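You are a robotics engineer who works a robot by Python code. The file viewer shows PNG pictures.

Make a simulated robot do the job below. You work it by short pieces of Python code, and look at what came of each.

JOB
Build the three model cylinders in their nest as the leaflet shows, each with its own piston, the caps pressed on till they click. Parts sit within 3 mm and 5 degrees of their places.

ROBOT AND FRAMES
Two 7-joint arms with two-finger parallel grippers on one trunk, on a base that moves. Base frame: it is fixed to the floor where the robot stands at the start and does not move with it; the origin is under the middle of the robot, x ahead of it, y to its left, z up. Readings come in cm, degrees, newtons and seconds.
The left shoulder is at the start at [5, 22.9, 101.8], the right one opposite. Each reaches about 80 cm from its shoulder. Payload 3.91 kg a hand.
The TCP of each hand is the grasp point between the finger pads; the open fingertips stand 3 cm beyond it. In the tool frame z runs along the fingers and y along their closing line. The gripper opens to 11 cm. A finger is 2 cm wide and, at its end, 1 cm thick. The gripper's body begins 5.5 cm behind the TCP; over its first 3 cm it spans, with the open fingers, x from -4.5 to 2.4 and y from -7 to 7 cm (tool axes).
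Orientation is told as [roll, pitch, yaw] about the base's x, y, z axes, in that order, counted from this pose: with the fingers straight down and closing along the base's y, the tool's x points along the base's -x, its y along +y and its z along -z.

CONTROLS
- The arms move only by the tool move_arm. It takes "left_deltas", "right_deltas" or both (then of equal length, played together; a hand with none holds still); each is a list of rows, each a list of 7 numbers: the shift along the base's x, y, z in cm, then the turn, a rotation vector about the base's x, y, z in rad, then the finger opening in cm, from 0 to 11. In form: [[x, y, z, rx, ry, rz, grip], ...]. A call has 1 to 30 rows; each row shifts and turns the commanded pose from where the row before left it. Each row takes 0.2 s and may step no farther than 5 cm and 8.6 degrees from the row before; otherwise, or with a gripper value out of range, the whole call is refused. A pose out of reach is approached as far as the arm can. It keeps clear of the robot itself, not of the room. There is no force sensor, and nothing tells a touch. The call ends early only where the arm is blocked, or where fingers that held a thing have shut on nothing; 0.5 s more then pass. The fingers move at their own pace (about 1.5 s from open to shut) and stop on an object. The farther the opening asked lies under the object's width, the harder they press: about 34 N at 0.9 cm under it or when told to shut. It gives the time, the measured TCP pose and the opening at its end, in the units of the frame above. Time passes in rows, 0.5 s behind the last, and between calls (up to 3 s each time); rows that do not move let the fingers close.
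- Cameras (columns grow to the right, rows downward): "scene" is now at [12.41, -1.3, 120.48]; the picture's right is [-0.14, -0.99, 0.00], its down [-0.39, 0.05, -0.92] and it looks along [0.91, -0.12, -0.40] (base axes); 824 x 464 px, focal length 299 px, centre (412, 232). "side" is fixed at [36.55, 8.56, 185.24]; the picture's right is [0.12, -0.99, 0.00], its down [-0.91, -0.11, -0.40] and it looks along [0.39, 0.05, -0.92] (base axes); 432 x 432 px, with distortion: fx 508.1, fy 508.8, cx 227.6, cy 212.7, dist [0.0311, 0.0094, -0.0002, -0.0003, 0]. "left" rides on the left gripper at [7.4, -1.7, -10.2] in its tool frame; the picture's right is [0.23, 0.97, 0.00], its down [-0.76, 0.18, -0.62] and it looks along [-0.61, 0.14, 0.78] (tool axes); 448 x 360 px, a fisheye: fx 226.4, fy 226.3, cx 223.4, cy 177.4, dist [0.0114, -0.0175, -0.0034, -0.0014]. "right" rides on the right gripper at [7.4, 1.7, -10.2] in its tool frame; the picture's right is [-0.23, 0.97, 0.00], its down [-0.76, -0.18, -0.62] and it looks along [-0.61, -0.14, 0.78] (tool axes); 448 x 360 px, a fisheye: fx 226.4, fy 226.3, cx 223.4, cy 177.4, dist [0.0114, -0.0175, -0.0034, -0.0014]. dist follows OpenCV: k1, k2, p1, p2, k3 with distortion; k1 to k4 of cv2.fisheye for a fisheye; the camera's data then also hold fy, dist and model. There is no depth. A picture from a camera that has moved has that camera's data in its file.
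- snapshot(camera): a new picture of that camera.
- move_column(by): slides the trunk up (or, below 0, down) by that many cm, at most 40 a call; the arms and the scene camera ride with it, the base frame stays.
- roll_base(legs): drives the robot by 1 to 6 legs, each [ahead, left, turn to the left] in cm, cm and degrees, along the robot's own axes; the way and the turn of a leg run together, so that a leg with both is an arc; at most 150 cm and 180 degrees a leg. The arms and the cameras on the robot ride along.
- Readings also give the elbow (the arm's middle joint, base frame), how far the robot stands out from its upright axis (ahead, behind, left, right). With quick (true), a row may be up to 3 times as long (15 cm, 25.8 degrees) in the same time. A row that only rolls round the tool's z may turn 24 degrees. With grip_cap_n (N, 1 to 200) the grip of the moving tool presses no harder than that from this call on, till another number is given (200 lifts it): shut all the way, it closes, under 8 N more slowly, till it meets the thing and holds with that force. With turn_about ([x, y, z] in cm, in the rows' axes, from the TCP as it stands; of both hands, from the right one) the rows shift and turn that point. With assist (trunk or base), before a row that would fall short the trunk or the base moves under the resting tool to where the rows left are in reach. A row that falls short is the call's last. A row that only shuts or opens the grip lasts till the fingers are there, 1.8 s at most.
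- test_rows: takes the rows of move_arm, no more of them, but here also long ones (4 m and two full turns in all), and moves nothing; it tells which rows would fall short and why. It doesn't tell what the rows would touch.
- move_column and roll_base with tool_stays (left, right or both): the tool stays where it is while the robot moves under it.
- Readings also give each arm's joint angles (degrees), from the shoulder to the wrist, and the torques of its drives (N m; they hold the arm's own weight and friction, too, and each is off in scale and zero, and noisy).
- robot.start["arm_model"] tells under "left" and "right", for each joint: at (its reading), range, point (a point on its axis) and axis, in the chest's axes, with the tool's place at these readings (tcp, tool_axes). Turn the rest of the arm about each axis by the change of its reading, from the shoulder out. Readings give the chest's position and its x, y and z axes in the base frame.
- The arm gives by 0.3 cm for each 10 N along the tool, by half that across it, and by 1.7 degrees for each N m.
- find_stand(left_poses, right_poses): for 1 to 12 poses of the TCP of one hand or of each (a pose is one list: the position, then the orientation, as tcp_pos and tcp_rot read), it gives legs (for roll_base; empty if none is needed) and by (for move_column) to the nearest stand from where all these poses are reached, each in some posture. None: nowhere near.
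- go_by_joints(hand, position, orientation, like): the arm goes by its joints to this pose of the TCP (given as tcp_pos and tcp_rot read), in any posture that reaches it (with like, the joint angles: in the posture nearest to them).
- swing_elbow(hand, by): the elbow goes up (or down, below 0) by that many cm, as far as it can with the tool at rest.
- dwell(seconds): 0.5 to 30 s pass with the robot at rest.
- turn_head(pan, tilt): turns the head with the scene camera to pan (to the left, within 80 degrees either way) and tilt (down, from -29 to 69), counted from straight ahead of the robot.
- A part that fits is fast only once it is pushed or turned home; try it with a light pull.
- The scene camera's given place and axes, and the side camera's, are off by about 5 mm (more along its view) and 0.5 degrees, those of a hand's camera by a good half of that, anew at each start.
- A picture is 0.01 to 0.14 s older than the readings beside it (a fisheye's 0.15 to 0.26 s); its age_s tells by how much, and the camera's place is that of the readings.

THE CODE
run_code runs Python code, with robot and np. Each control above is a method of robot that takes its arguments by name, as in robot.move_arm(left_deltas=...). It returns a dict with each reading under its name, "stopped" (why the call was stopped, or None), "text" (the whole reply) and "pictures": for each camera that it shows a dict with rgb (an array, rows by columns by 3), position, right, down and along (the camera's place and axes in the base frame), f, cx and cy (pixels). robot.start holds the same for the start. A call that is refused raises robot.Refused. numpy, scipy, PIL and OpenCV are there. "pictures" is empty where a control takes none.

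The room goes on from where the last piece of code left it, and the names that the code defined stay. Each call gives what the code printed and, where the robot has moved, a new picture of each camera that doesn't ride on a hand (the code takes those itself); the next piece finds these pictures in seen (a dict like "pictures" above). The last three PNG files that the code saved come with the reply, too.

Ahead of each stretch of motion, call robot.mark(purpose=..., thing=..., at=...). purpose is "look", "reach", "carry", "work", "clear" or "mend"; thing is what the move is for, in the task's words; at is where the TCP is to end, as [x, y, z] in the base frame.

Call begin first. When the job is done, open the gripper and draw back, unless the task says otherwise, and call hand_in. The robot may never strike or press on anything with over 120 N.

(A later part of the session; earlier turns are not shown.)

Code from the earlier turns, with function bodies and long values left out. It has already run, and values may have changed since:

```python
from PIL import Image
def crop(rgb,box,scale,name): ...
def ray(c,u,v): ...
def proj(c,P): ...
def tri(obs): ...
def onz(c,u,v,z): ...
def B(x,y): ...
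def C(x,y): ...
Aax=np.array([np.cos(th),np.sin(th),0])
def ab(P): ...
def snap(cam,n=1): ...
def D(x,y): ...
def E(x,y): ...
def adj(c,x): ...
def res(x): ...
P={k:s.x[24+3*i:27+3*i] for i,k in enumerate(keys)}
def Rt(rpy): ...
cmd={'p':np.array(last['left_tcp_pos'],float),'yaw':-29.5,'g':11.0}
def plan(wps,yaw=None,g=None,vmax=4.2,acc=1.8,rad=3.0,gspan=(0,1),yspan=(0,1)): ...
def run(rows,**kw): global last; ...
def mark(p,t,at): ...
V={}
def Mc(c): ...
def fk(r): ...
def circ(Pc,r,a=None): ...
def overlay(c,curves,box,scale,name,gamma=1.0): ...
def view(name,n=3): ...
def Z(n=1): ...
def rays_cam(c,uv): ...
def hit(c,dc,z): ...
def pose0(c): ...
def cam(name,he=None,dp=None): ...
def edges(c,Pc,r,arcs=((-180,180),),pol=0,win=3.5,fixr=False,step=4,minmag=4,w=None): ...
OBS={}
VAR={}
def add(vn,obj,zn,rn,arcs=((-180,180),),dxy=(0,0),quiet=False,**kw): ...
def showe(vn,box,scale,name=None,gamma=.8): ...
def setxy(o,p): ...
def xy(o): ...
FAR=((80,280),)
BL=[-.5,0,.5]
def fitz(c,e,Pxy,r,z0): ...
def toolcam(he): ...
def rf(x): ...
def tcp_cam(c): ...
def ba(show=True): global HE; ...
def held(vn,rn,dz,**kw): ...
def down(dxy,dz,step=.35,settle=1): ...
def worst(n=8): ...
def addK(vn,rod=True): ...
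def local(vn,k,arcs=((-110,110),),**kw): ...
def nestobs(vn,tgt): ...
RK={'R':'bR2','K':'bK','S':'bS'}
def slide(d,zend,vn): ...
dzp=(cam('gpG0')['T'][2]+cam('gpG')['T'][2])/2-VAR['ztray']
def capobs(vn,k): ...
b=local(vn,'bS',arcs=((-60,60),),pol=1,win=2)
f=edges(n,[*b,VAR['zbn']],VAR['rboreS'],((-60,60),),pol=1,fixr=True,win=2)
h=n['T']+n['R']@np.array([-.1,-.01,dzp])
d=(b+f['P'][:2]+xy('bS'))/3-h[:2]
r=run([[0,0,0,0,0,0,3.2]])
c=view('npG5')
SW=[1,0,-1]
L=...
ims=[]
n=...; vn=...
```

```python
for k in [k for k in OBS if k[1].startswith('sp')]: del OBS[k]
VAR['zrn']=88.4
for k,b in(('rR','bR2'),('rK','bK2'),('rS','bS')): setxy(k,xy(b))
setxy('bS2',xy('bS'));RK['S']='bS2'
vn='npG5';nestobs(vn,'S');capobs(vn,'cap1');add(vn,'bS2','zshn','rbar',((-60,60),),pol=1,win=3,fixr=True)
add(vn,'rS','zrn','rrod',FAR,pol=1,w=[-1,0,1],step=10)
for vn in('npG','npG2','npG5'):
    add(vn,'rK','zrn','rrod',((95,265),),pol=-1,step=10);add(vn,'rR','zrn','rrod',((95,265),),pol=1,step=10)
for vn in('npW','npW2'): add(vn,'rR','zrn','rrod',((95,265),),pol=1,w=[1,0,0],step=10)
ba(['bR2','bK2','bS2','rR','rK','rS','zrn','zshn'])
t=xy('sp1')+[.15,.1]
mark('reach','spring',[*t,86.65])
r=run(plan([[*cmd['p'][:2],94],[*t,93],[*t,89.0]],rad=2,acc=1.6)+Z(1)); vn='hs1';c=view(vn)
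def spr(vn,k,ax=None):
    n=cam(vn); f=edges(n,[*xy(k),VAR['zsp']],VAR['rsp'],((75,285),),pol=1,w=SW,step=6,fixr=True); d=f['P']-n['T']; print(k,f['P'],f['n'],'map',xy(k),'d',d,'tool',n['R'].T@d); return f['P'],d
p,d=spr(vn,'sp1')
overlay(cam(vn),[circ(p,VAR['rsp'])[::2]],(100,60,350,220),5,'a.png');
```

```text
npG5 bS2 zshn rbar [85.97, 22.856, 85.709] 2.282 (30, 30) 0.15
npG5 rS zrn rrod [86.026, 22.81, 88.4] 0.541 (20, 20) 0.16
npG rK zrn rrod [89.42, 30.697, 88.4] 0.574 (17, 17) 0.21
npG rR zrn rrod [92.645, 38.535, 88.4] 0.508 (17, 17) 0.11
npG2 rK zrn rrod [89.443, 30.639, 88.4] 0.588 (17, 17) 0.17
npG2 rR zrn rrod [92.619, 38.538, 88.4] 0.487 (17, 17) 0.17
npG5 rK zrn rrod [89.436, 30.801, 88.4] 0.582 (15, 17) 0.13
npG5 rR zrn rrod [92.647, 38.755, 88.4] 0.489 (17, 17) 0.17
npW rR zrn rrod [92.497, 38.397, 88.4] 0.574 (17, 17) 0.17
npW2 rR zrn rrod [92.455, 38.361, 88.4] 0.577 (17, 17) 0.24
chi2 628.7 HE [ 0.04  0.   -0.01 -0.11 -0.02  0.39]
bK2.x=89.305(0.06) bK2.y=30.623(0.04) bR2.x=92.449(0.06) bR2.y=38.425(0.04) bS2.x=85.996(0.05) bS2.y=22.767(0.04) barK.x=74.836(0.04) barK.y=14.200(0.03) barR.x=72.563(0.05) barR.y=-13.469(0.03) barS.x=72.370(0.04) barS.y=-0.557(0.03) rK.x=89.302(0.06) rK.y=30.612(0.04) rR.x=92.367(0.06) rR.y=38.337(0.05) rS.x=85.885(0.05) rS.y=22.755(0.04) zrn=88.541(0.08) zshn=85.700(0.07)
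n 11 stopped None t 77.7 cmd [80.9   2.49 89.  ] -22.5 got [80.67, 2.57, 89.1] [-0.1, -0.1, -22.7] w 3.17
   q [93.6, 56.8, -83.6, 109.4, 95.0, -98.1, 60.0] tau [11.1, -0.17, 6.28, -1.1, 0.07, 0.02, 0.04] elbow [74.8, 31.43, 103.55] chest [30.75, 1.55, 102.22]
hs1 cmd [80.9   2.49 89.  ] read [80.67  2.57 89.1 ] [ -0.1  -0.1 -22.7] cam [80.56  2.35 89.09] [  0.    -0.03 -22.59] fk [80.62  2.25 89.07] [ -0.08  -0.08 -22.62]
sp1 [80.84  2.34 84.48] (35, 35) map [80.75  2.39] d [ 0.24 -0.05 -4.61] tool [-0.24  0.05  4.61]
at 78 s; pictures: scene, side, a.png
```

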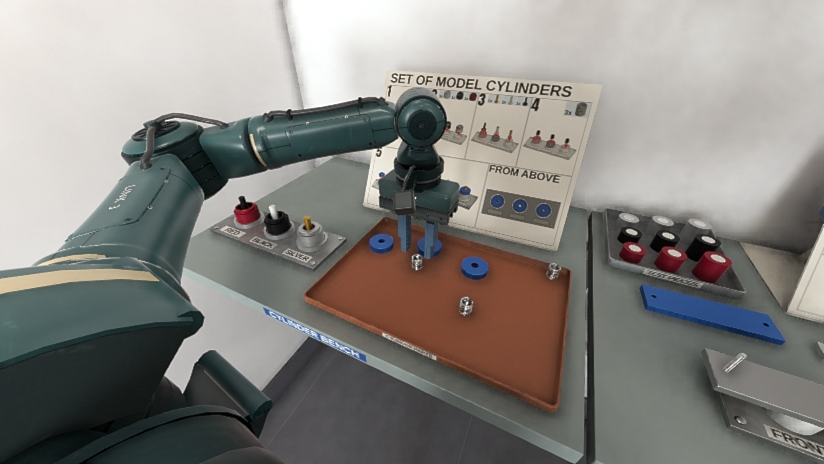

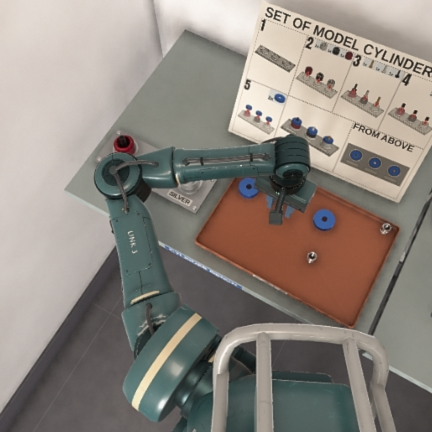

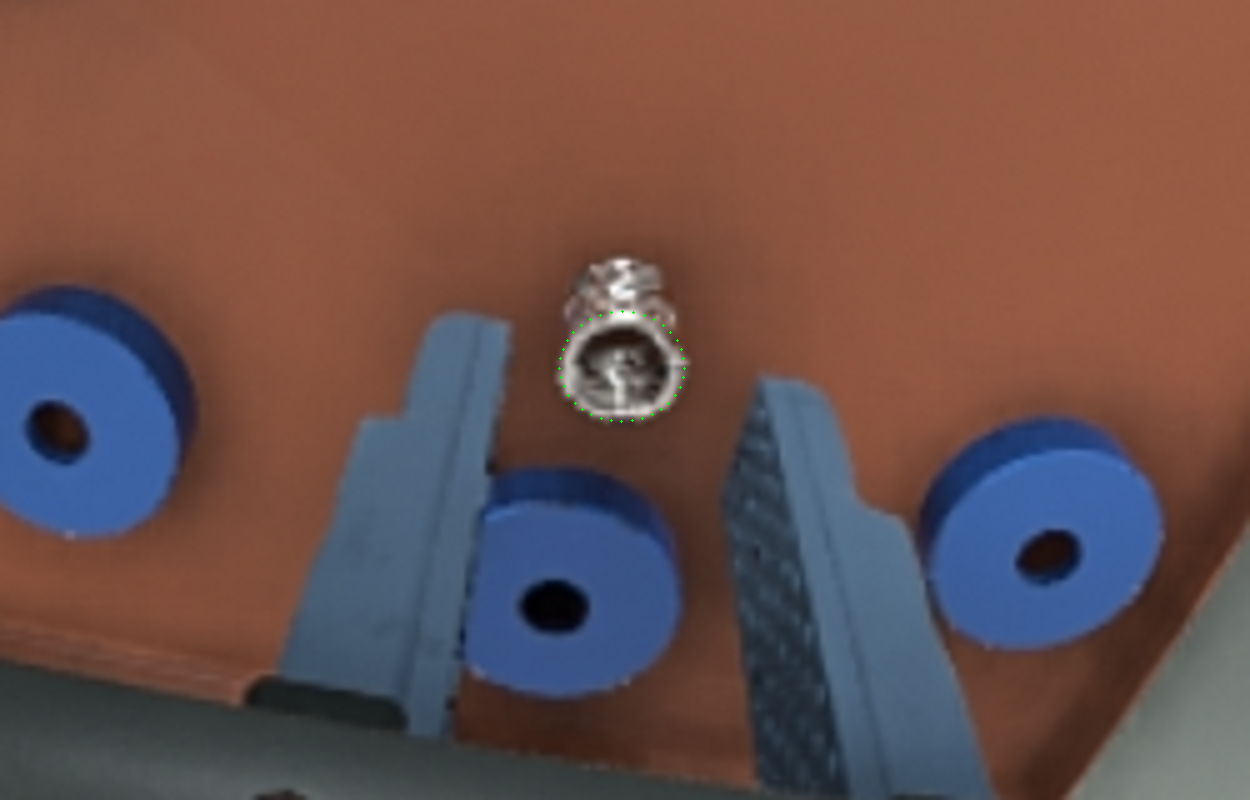

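```python
r=run(plan([[*(cmd['p'][:2]+[.14,-.02]),86.45]],acc=1.2)); vn='gs10';c=view(vn)
p,d=spr(vn,'sp1');assert abs((cam(vn)['R'].T@d)[1])<.2
r=run([[0,0,0,0,0,0,0]],grip_cap_n=13); c=view('gs1')
for vn in('hs1','gs10','gs1'):
    for k in('cap1','cap3'):
        if vn=='hs1': capobs(vn,k)
        else: add(vn,k,'zcap','rhole',pol=1,w=[0,0,1],win=2.5,step=15,quiet=True)
        add(vn,k,'ztray','rcap',((-70,70),),pol=-1,w=BL,step=8,fixr=True,quiet=True)
ba(['cap','ztray'])
dzs=cam('gs1')['T'][2]-VAR['ztray'];print(dzs)
def spov(vn,x,y=0,H=2.2,extra=[],box=(185,100,265,175),g=.9):
    n=cam(vn);b=n['T']+n['R']@np.array([x,y,dzs])
    return overlay(n,[circ(b,.9)[::2],circ(b+[0,0,H-.08],.9)[::2],circ(b+[0,0,H-.08],.68)[::2]]+extra,box,9,None,g)
Image.fromarray(np.hstack([spov(k,0) for k in('gs10','gs1')])).save('a.png')
```

```text
n 3 stopped None t 78.6 cmd [81.04  2.47 86.45] -22.5 got [80.77, 2.58, 86.45] [0.0, -0.1, -22.6] w 3.17
   q [90.6, 57.4, -84.8, 109.9, 92.3, -95.2, 59.5] tau [11.01, 1.13, 6.12, -0.12, -0.01, 0.09, -0.03] elbow [74.92, 31.74, 102.7] chest [30.74, 1.55, 102.22]
gs10 cmd [81.04  2.47 86.45] read [80.77  2.58 86.45] [  0.   -0.1 -22.6] cam [80.84  2.51 86.48] [ -0.03  -0.07 -22.59] fk [80.75  2.38 86.42] [ -0.07   0.01 -22.68]
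sp1 [80.62  2.38 84.48] (35, 35) map [80.75  2.39] d [-0.15 -0.11 -1.97] tool [ 0.1  -0.16  1.97]
n 1 stopped None t 79.8 cmd [81.04  2.47 86.45] -22.5 got [80.77, 2.61, 86.44] [0.0, -0.2, -22.6] w 1.8
   q [90.6, 57.5, -84.8, 109.9, 92.2, -95.2, 59.5] tau [11.5, 0.73, 6.25, -0.46, 0.06, 0.02, 0.02] elbow [74.92, 31.74, 102.7] chest [30.74, 1.55, 102.22]
gs1 cmd [81.04  2.47 86.45] read [80.77  2.61 86.44] [  0.   -0.2 -22.6] cam [80.85  2.53 86.46] [ -0.03  -0.09 -22.59] fk [80.82  2.45 86.42] [ -0.02  -0.07 -22.57]
chi2 694.7 HE [ 0.04  0.   -0.01 -0.15 -0.03  0.38]
cap1.x=86.228(0.04) cap1.y=9.421(0.03) cap2.x=85.818(0.05) cap2.y=0.284(0.03) cap3.x=80.463(0.05) cap3.y=-7.538(0.03) rcap=2.273(0.00) zcap=83.512(0.06) ztray=82.341(0.06)
3.958456284686136
at 80 s; pictures: scene, side, a.png
```

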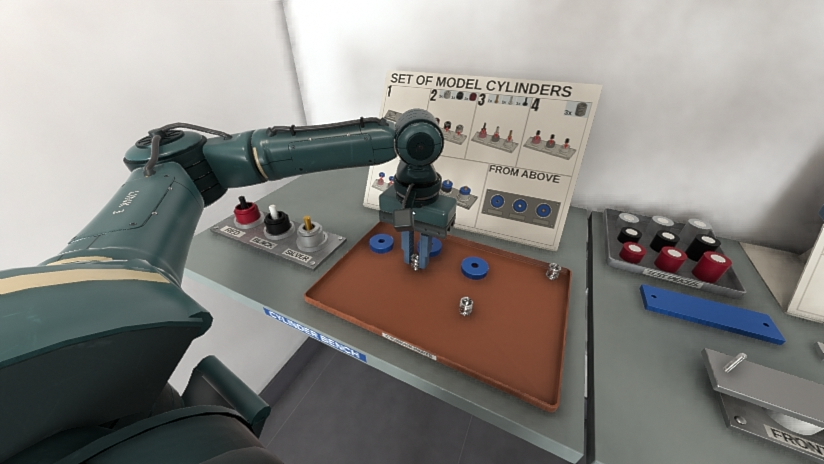

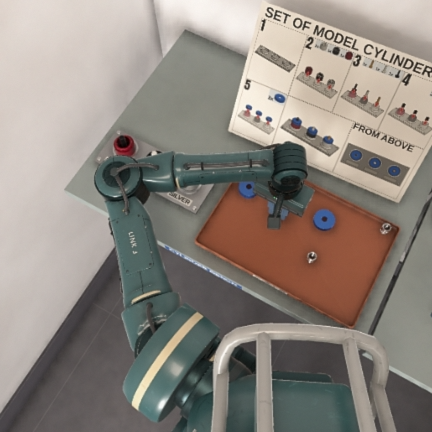

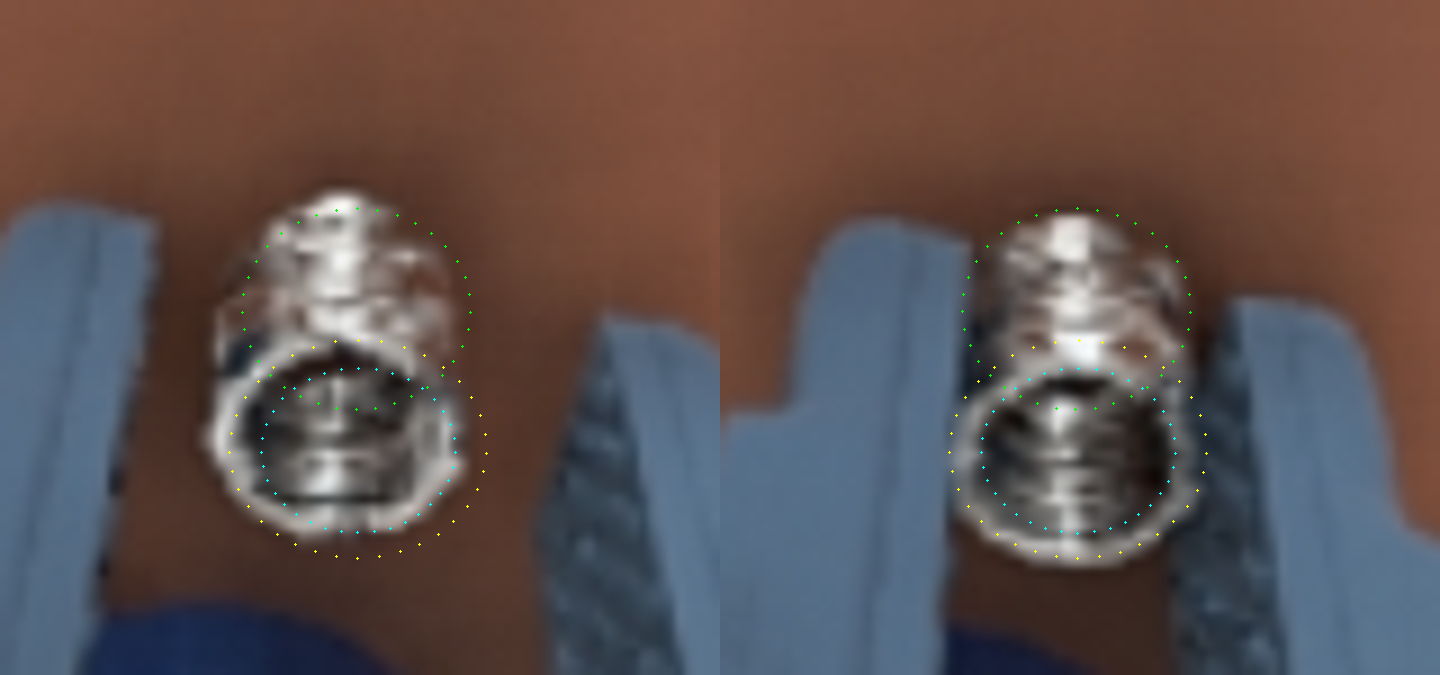

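```python
t=(xy('rR')+xy('bR2'))/2+[.12,.05]
mark('carry','spring',[*t,89.7])
r=run(plan([[*cmd['p'][:2],96.5],[*t,96.5],[*t,93.5]],rad=2.5,acc=1.4)+Z(2)); vn='ns1'; c=view(vn)
RP={'R':dict(pol=1,w=[1,0,0]),'K':dict(pol=-1),'S':dict(pol=1,w=[-1,0,1])}
def rods(vn,tgt):
    for k in RODS:
        if k!=tgt: add(vn,RN[k],'zrn','rrod',((95,265),),step=10,quiet=True,win=2.5,**RP[k])
RODS='RKS';RN={'R':'rR','K':'rK','S':'rS'}
nestobs(vn,'R');rods(vn,'R'); b=local(vn,'bR2',pol=1,w=[0,.5,.5]);print(xy('rR'),xy('rK'),xy('rS'),VAR['zrn'],cam(vn)['T'])
Image.fromarray(spov(vn,-.05,-.03,extra=[circ([*xy('rR'),VAR['zrn']],VAR['rrod'])[::2]],box=(175,65,275,175),g=.6)).save('a.png')
showe(vn,(0,30,330,210),4,'b.png',gamma=.6);
```

```text
n 17 stopped None t 83.5 cmd [92.54 38.43 93.5 ] -22.5 got [92.35, 38.8, 93.38] [0.0, -0.1, -22.6] w 1.8
   q [94.9, 87.5, -75.1, 74.2, 84.7, -109.1, -7.2] tau [7.12, -0.74, 5.83, 0.43, 0.07, -0.09, 0.06] elbow [64.7, 44.34, 102.71] chest [30.78, 1.69, 101.9]
ns1 cmd [92.54 38.43 93.5 ] read [92.35 38.8  93.38] [  0.   -0.1 -22.6] cam [92.41 38.83 93.46] [  0.01  -0.   -22.56] fk [92.38 38.77 93.33] [ -0.08   0.01 -22.61]
chi2 714.7 HE [ 0.04  0.   -0.01 -0.14 -0.04  0.37]
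local bR2 [92.48 38.45 85.68] (54, 55) map [92.48 38.44]
[92.4  38.36] [89.33 30.62] [85.93 22.74] 88.50099882118818 [92.35 38.74 93.44]
at 83 s; pictures: scene, side, a.png, b.png
```

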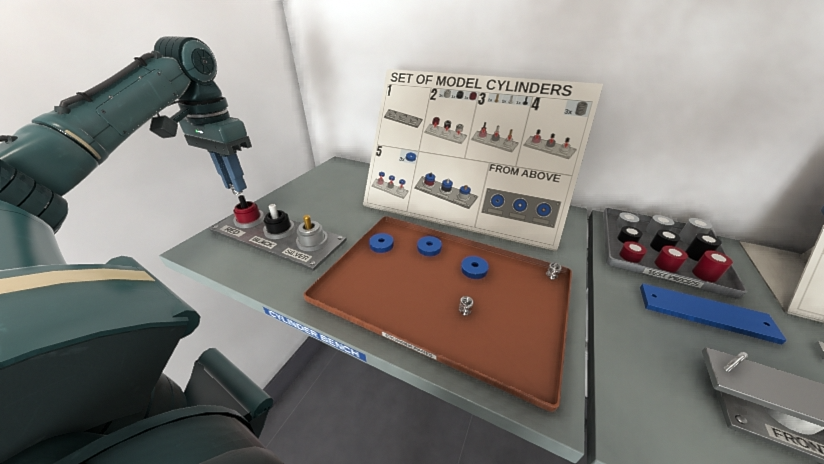

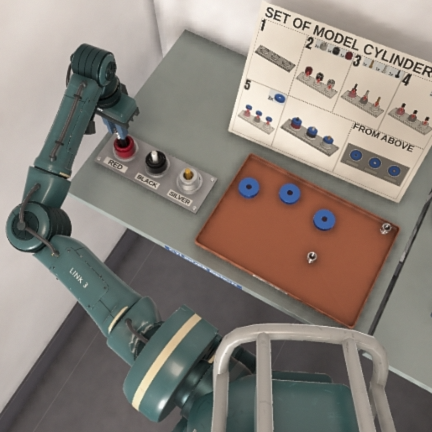

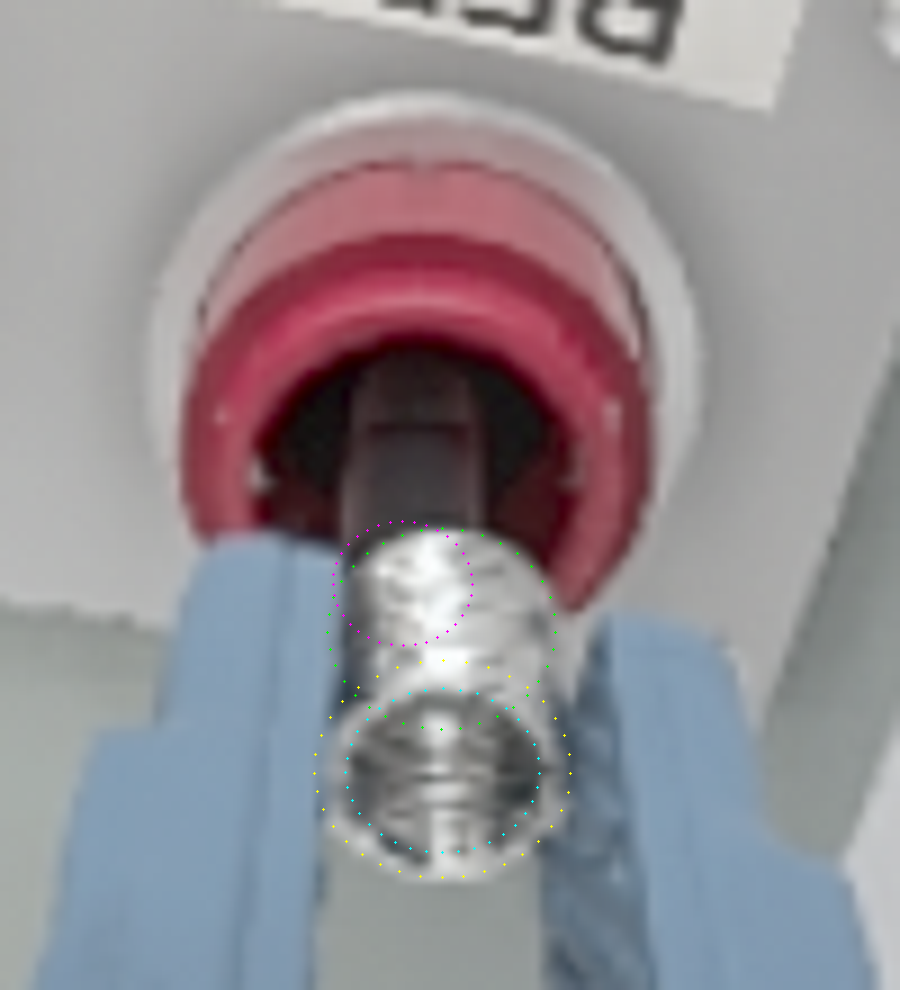

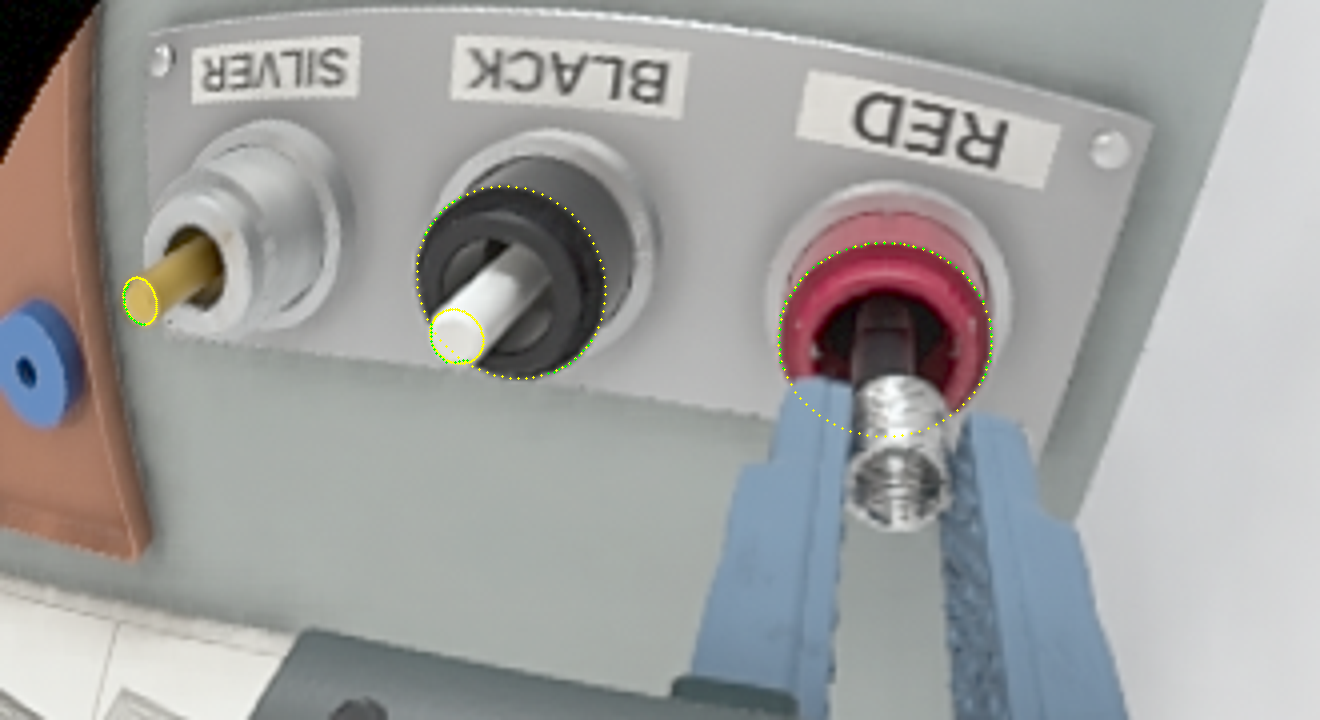

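```python
r=down((.05,-.22),-.55,step=.3); vn='ns12'; c=view(vn)
nestobs(vn,'R');rods(vn,'R'); b=local(vn,'bR2',pol=1,w=[0,.5,.5]);n=cam(vn)
h=n['T']+n['R']@np.array([-.03,-.03,dzs]);rod=b+[-.03,0];d=rod-h[:2];print(h,d)
ims=[spov(vn,-.03,-.03,extra=[circ([*rod,VAR['zrn']],VAR['rrod'])[::2]],box=(185,65,265,175),g=.6)]
if np.linalg.norm(d)<.09:
    r=run([[d[0]*.8,d[1]*.8,-.2,0,0,0,0],[0,0,-.3,0,0,0,0],[0,0,-.4,0,0,0,0]]); c=view('ns13'); ims.append(spov('ns13',-.03,-.03,box=(185,65,265,175),g=.6))
Image.fromarray(np.hstack(ims)).save('a.png')
```

```text
n 3 stopped None t 84.2 cmd [92.59 38.21 92.95] -22.5 got [92.38, 38.38, 92.83] [0.0, -0.1, -22.6] w 1.8
   q [94.1, 87.5, -75.5, 74.8, 85.2, -108.0, -6.5] tau [6.32, 0.19, 5.8, 0.52, 0.12, 0.07, 0.01] elbow [64.7, 44.34, 102.71] chest [30.78, 1.69, 101.9]
ns12 cmd [92.59 38.21 92.95] read [92.38 38.38 92.83] [  0.   -0.1 -22.6] cam [92.51 38.41 92.89] [ -0.04   0.05 -22.62] fk [92.48 38.37 92.73] [ -0.06   0.02 -22.63]
chi2 734.6 HE [ 0.04  0.   -0.01 -0.13 -0.05  0.36]
local bR2 [92.47 38.43 85.67] (53, 55) map [92.47 38.43]
[92.47 38.34 88.96] [-0.03  0.09]
at 84 s; pictures: scene, side, a.png
```

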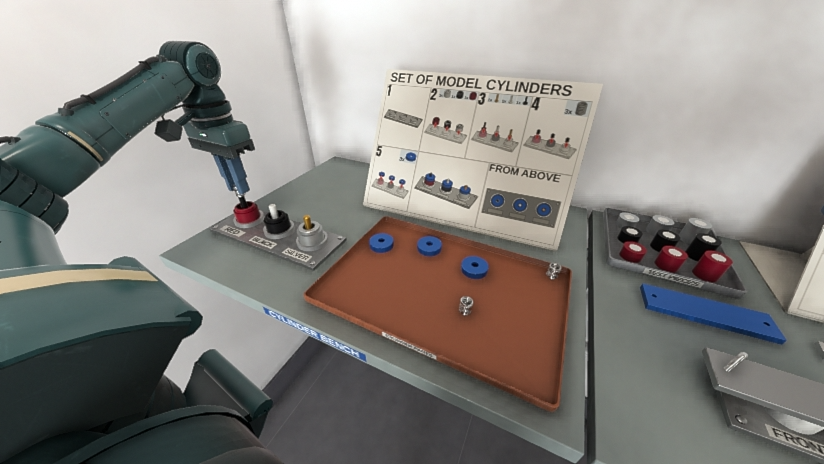

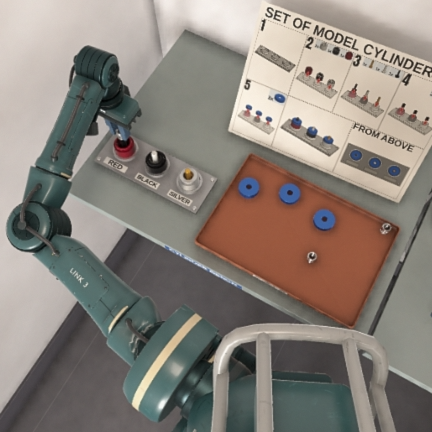

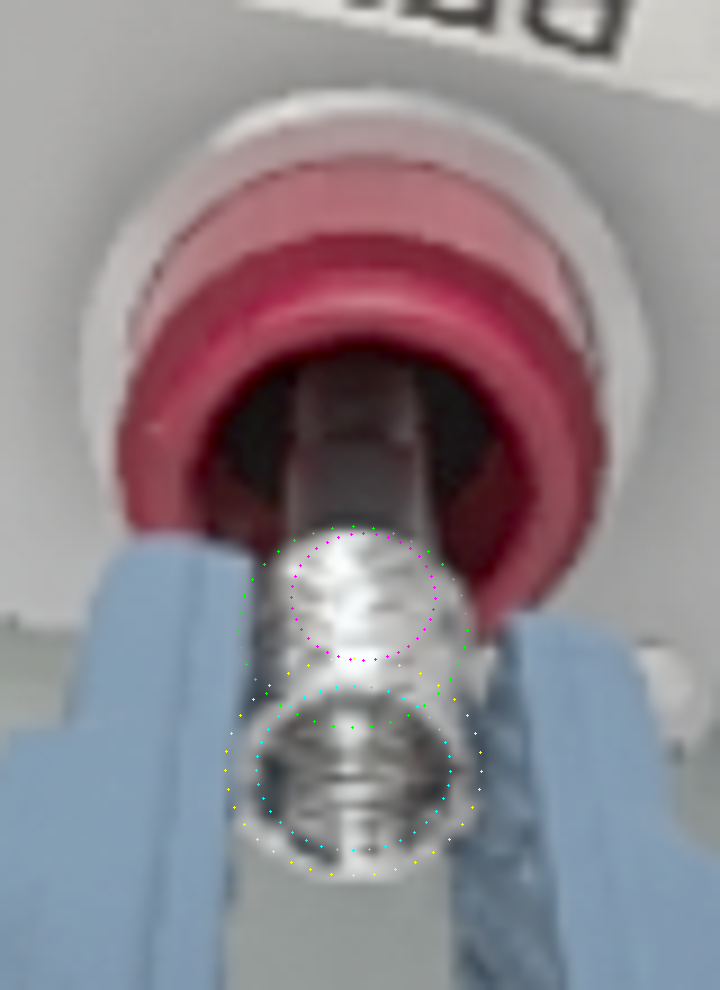

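```python
r=run([[-.02,.05,-.2,0,0,0,0],[0,0,-.25,0,0,0,0],[0,0,-.3,0,0,0,0],[0,0,-.35,0,0,0,0]]); c=view('ns13'); ims.append(spov('ns13',-.03,-.03,box=(185,65,265,175),g=.6))
Image.fromarray(np.hstack(ims)).save('a.png')
```

```text
n 4 stopped None t 85.6 cmd [92.57 38.26 91.85] -22.5 got [92.58, 38.61, 91.78] [0.0, -0.1, -22.6] w 1.8
   q [92.7, 88.2, -76.3, 75.5, 85.9, -105.9, -6.3] tau [6.77, 0.53, 6.17, 0.34, 0.11, -0.03, 0.07] elbow [64.21, 44.52, 102.69] chest [30.77, 1.7, 101.9]
ns13 cmd [92.57 38.26 91.85] read [92.58 38.61 91.78] [  0.   -0.1 -22.6] cam [92.42 38.38 91.73] [ -0.09  -0.12 -22.55] fk [92.47 38.42 91.59] [ -0.03   0.01 -22.6 ]
at 86 s; pictures: scene, side, a.png
```

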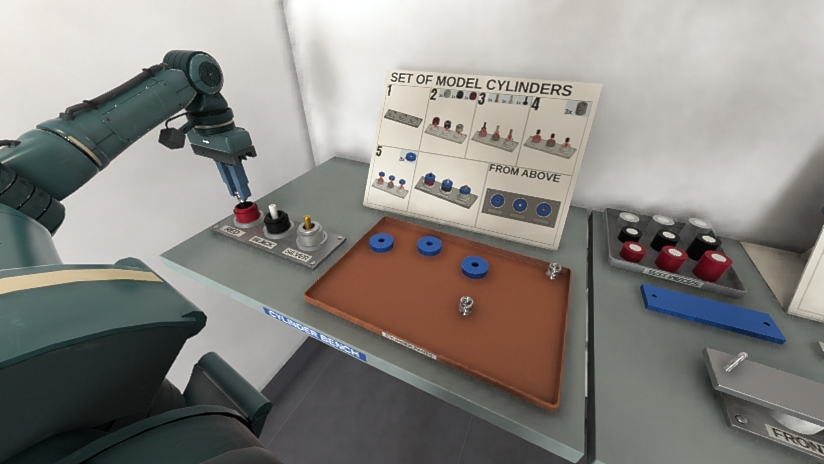

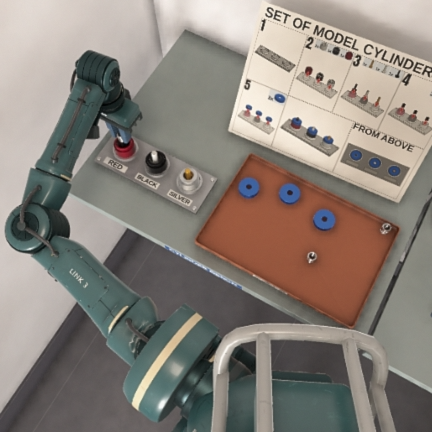

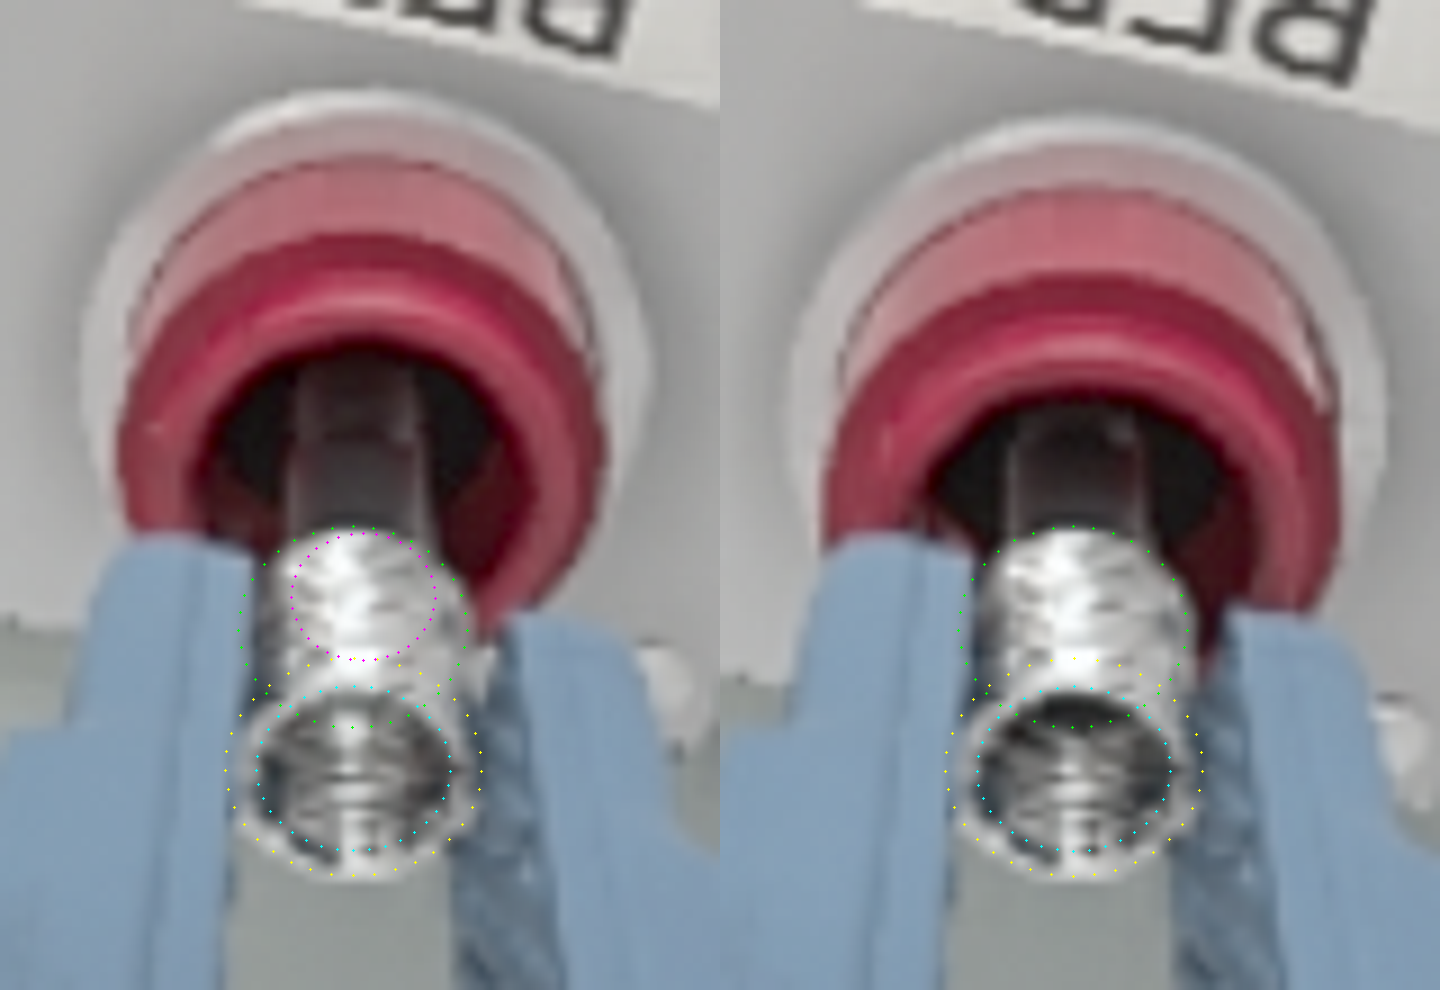

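```python
r=run([[0,.04,-.55,0,0,0,0],[0,0,-.7,0,0,0,0],[0,0,-.55,0,0,0,0],[0,0,-.27,0,0,0,0]]); c=view('ns14')
assert r['left_tcp_pos'][2]<89.95 and not r['stopped']
mark('clear','spring',cmd['p']+[0,0,5])
r=run([[0,0,0,0,0,0,3.2]]); c=view('ns15')
Image.fromarray(np.hstack([overlay(V[k],[],(165,75,285,185),6,None,.6) for k in('ns14','ns15')])).save('a.png')
```

```text
n 4 stopped None t 86.7 cmd [92.57 38.3  89.78] -22.5 got [92.48, 38.38, 89.67] [-0.1, -0.2, -22.7] w 1.8
   q [90.3, 89.1, -77.7, 76.4, 87.0, -102.2, -6.1] tau [6.35, 1.06, 6.07, 0.32, 0.05, 0.03, 0.06] elbow [63.69, 45.15, 102.43] chest [30.78, 1.7, 101.9]
ns14 cmd [92.57 38.3  89.78] read [92.48 38.38 89.67] [ -0.1  -0.2 -22.7] cam [92.5  38.5  89.69] [ -0.02  -0.   -22.57] fk [92.53 38.44 89.6 ] [ -0.01  -0.05 -22.64]
n 1 stopped None t 87.3 cmd [92.57 38.3  89.78] -22.5 got [92.47, 38.38, 89.68] [0.0, -0.2, -22.7] w 3.22
   q [90.3, 89.1, -77.7, 76.4, 87.0, -102.2, -6.1] tau [6.38, 0.83, 6.18, 0.24, 0.06, -0.03, 0.02] elbow [63.69, 45.15, 102.43] chest [30.77, 1.7, 101.9]
ns15 cmd [92.57 38.3  89.78] read [92.47 38.38 89.68] [  0.   -0.2 -22.7] cam [92.49 38.51 89.7 ] [ -0.02  -0.   -22.56] fk [92.52 38.44 89.6 ] [ -0.    -0.05 -22.64]
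at 87 s; pictures: scene, side, a.png
```

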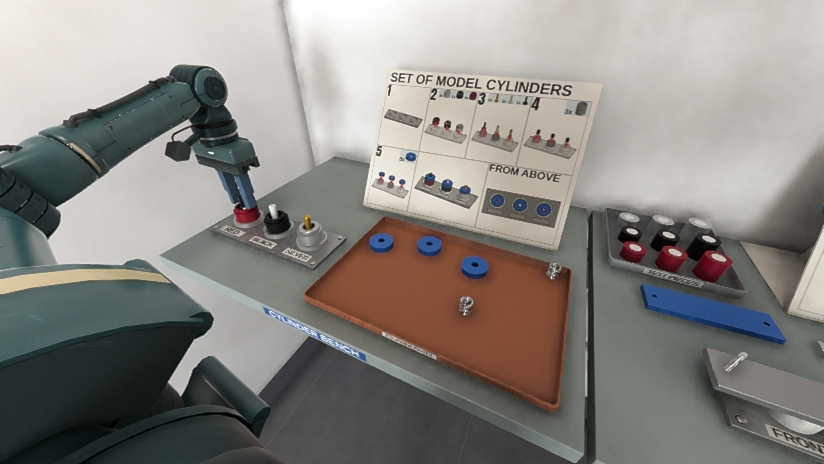

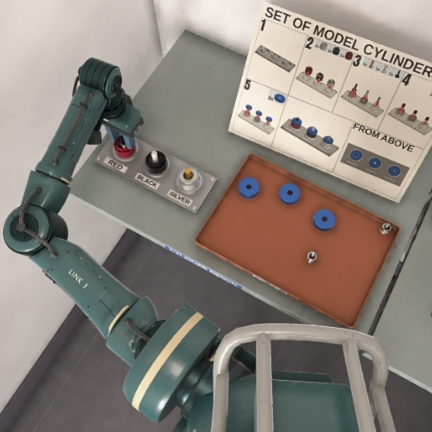

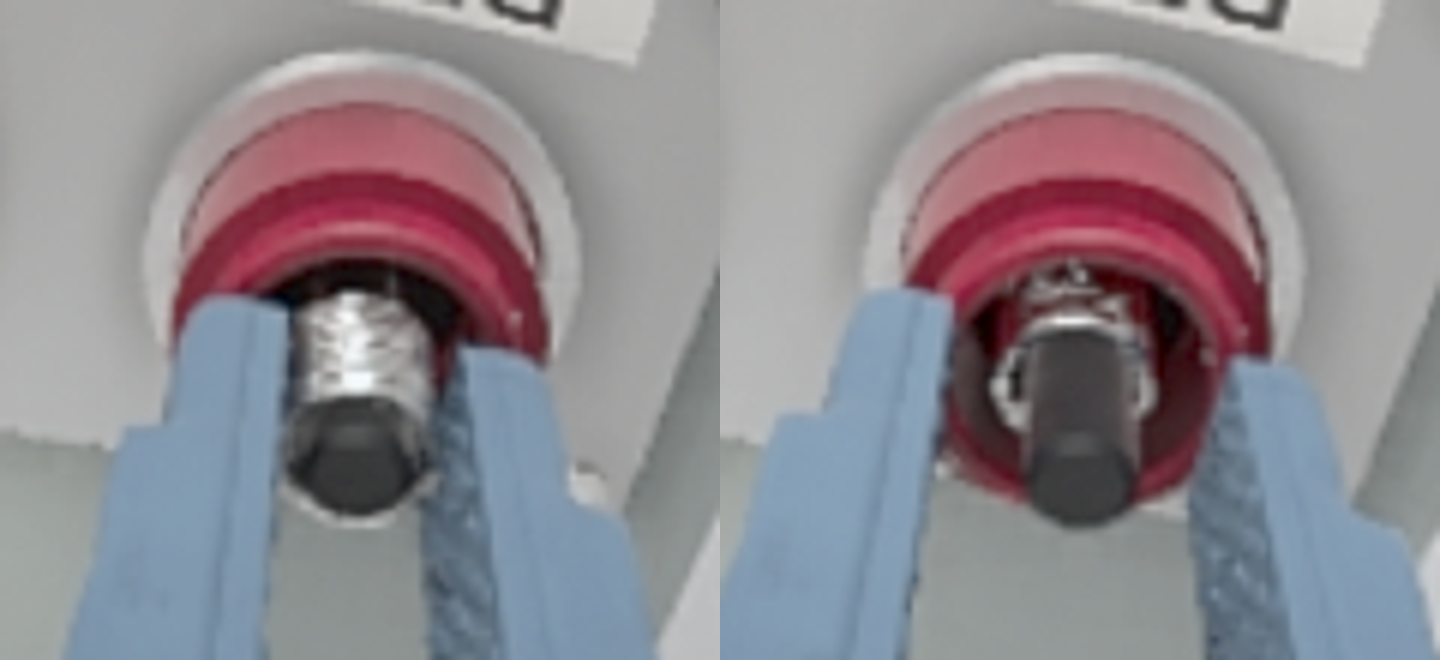

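```python
t=xy('sp2')+[.15,-.15]
mark('reach','spring',[*t,86.4])
r=run(plan([[*cmd['p'][:2],95],[*t,94],[*t,89.0]],rad=2.5,acc=1.6)+Z(1)); vn='hs2';c=view(vn)
p,d=spr(vn,'sp2');assert np.linalg.norm(d[:2])<.5
r=run(plan([[*(cmd['p'][:2]+.75*d[:2]),86.45]],acc=1.2)); vn='gs20';c=view(vn)
p,d=spr(vn,'sp2');assert abs((cam(vn)['R'].T@d)[1])<.22
r=run([[0,0,0,0,0,0,0]],grip_cap_n=13); c=view('gs2')
dzs=cam('gs2')['T'][2]-82.42;print(dzs)
Image.fromarray(np.hstack([spov(k,0) for k in('gs20','gs2')])).save('a.png')
```

```text
n 18 stopped None t 91.3 cmd [71.61 -5.38 89.  ] -22.5 got [71.55, -5.38, 89.05] [0.0, -0.1, -22.7] w 3.22
   q [94.4, 42.1, -83.6, 116.3, 97.1, -96.9, 81.7] tau [12.06, 1.05, 6.41, -0.53, 0.08, -0.01, -0.01] elbow [77.0, 23.92, 104.22] chest [30.77, 1.7, 101.88]
hs2 cmd [71.61 -5.38 89.  ] read [71.55 -5.38 89.05] [  0.   -0.1 -22.7] cam [71.64 -5.31 88.93] [ -0.03  -0.03 -22.71] fk [71.57 -5.33 88.83] [ -0.01  -0.01 -22.67]
sp2 [71.48 -5.2  84.48] (35, 35) map [71.46 -5.23] d [-0.09  0.14 -4.45] tool [0.14 0.1  4.45]
n 3 stopped None t 92.2 cmd [71.54 -5.28 86.45] -22.5 got [71.47, -5.36, 86.41] [0.0, -0.2, -22.7] w 3.22
   q [91.6, 42.4, -85.1, 117.0, 93.7, -94.7, 81.7] tau [11.46, 1.11, 6.1, -0.43, 0.05, 0.07, 0.04] elbow [76.76, 24.32, 102.81] chest [30.78, 1.69, 101.88]
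gs20 cmd [71.54 -5.28 86.45] read [71.47 -5.36 86.41] [  0.   -0.2 -22.7] cam [71.65 -5.53 86.52] [ -0.02  -0.05 -22.66] fk [71.61 -5.38 86.36] [ -0.08  -0.08 -22.66]
sp2 [71.27 -5.27 84.48] (32, 35) map [71.46 -5.23] d [-0.29  0.16 -1.95] tool [0.33 0.04 1.95]
n 1 stopped None t 93.1 cmd [71.54 -5.28 86.45] -22.5 got [71.46, -5.36, 86.41] [-0.1, -0.2, -22.7] w 1.79
   q [91.6, 42.4, -85.1, 117.0, 93.7, -94.7, 81.7] tau [11.94, 0.66, 6.1, -0.55, 0.11, -0.01, 0.02] elbow [76.76, 24.32, 102.81] chest [30.77, 1.69, 101.88]
gs2 cmd [71.54 -5.28 86.45] read [71.46 -5.36 86.41] [ -0.1  -0.2 -22.7] cam [71.65 -5.52 86.52] [ -0.04  -0.05 -22.65] fk [71.6  -5.38 86.36] [ -0.08  -0.09 -22.66]
4.010200196721215
at 93 s; pictures: scene, side, a.png
```

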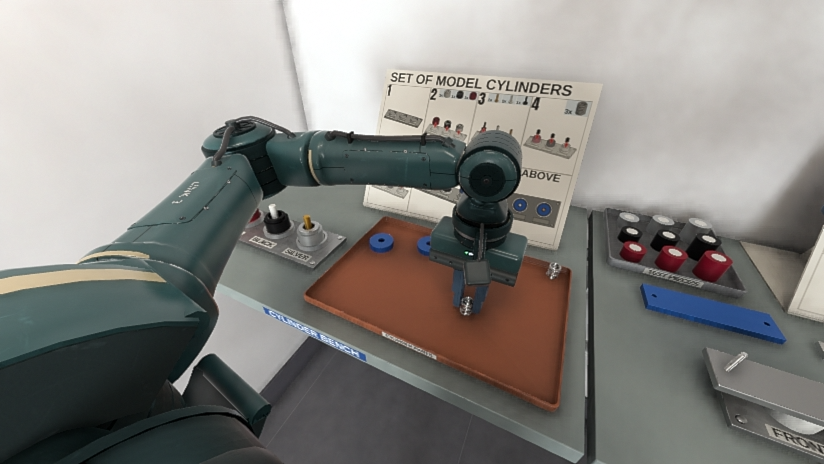

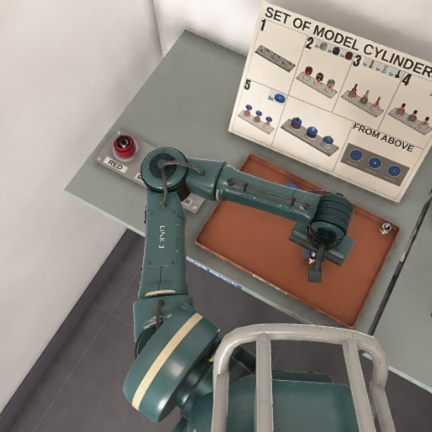

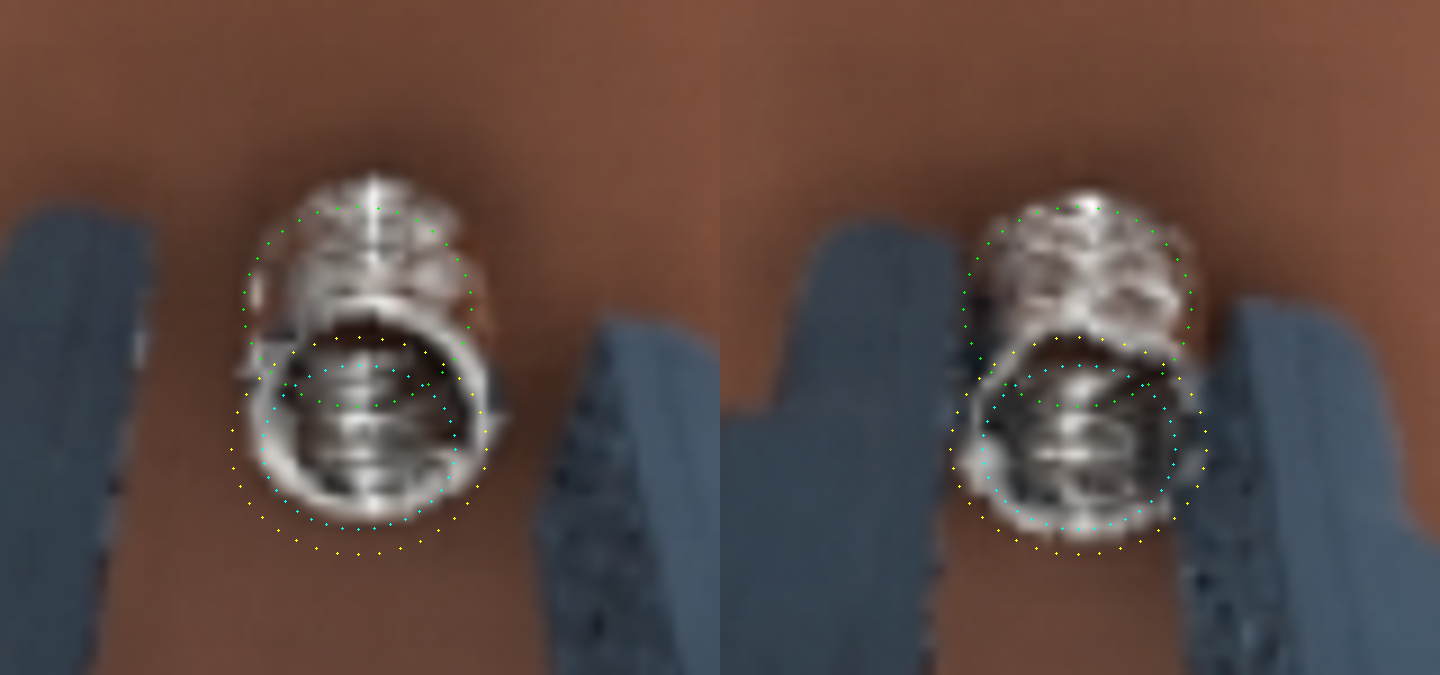

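```python
t=(xy('rK')+xy('bK2'))/2+[.12,-.15]+.14*Aax[:2]
mark('carry','spring',[*t,89.7])
r=run(plan([[*cmd['p'][:2],96.5],[*t,96.5],[*t,93.5]],rad=2.5,acc=1.4)+Z(2)); vn='ns2'; c=view(vn)
setxy('bR3',xy('bR2'));setxy('rR3',xy('bR2'));RK['R']='bR3';RN['R']='rR3'
nestobs(vn,'K');rods(vn,'K'); b=local(vn,'bK2',pol=1);n=cam(vn);print(xy('rR3'),xy('rK'),xy('rS'),VAR['zrn'],n['T'])
h=n['T']+n['R']@np.array([.14,0,dzs]);rod=b;d=rod-h[:2];print(h,d)
Image.fromarray(spov(vn,.14,0,extra=[circ([*rod,VAR['zrn']],VAR['rrod'])[::2]],box=(175,65,275,175),g=1)).save('a.png')
```

```text
n 18 stopped None t 97.0 cmd [89.57 30.41 93.5 ] -22.5 got [89.42, 30.47, 93.61] [-0.1, -0.1, -22.6] w 1.77
   q [97.0, 87.2, -78.2, 90.5, 90.6, -108.7, 10.3] tau [7.49, -1.19, 6.24, -0.11, 0.07, -0.07, 0.04] elbow [64.68, 44.51, 102.6] chest [30.77, 1.7, 101.86]
ns2 cmd [89.57 30.41 93.5 ] read [89.42 30.47 93.61] [ -0.1  -0.1 -22.6] cam [89.56 30.61 93.43] [ -0.05   0.02 -22.69] fk [89.51 30.51 93.37] [ -0.08  -0.08 -22.7 ]
chi2 744.7 HE [ 0.04  0.   -0.01 -0.13 -0.05  0.36]
local bK2 [89.33 30.61 85.67] (54, 55) map [89.33 30.61]
[92.45 38.39] [89.34 30.61] [85.95 22.74] 88.48291156143813 [89.44 30.52 93.45]
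[89.31 30.56 89.44] [0.02 0.05]
at 97 s; pictures: scene, side, a.png
```

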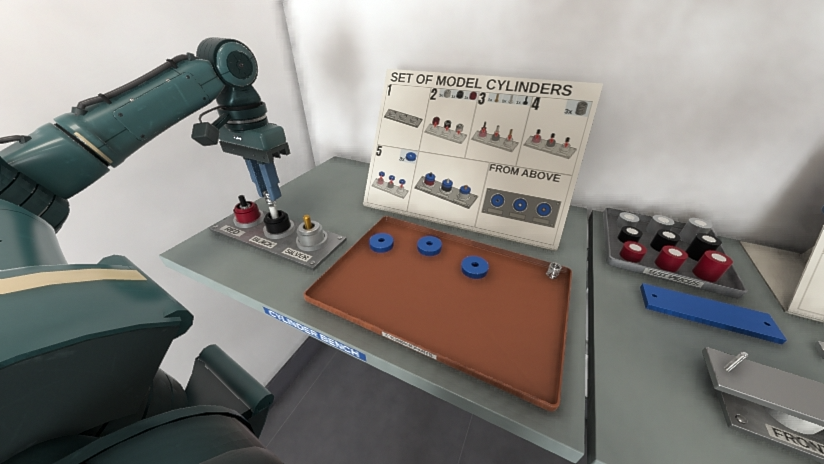

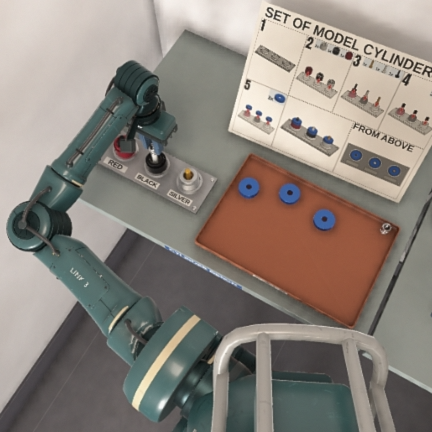

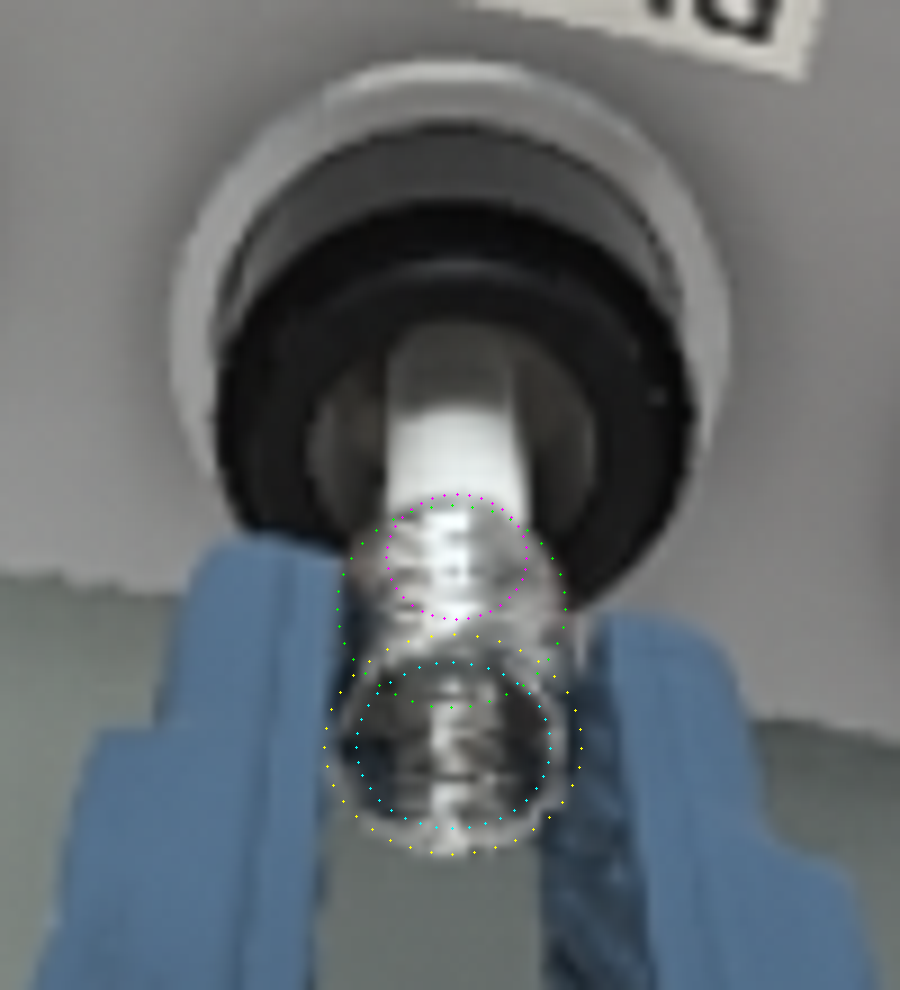

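```python
r=run([[.02,.06,-.35,0,0,0,0],[0,0,-.35,0,0,0,0],[0,0,-.3,0,0,0,0],[0,0,-.3,0,0,0,0],[0,0,-.35,0,0,0,0]]); c=view('ns23')
Image.fromarray(spov('ns23',.14,0,box=(175,65,275,175),g=1)).save('a.png')
```

```text
n 5 stopped None t 98.3 cmd [89.59 30.47 91.85] -22.5 got [89.45, 30.65, 91.8] [-0.1, -0.2, -22.7] w 1.77
   q [95.1, 88.2, -79.2, 91.4, 90.6, -105.8, 10.2] tau [6.48, -0.03, 6.27, 0.0, 0.1, 0.07, 0.02] elbow [64.22, 44.69, 102.5] chest [30.77, 1.7, 101.86]
ns23 cmd [89.59 30.47 91.85] read [89.45 30.65 91.8 ] [ -0.1  -0.2 -22.7] cam [89.32 30.64 91.94] [ -0.07   0.05 -22.66] fk [89.52 30.63 91.73] [ -0.05  -0.08 -22.66]
at 98 s; pictures: scene, side, a.png
```

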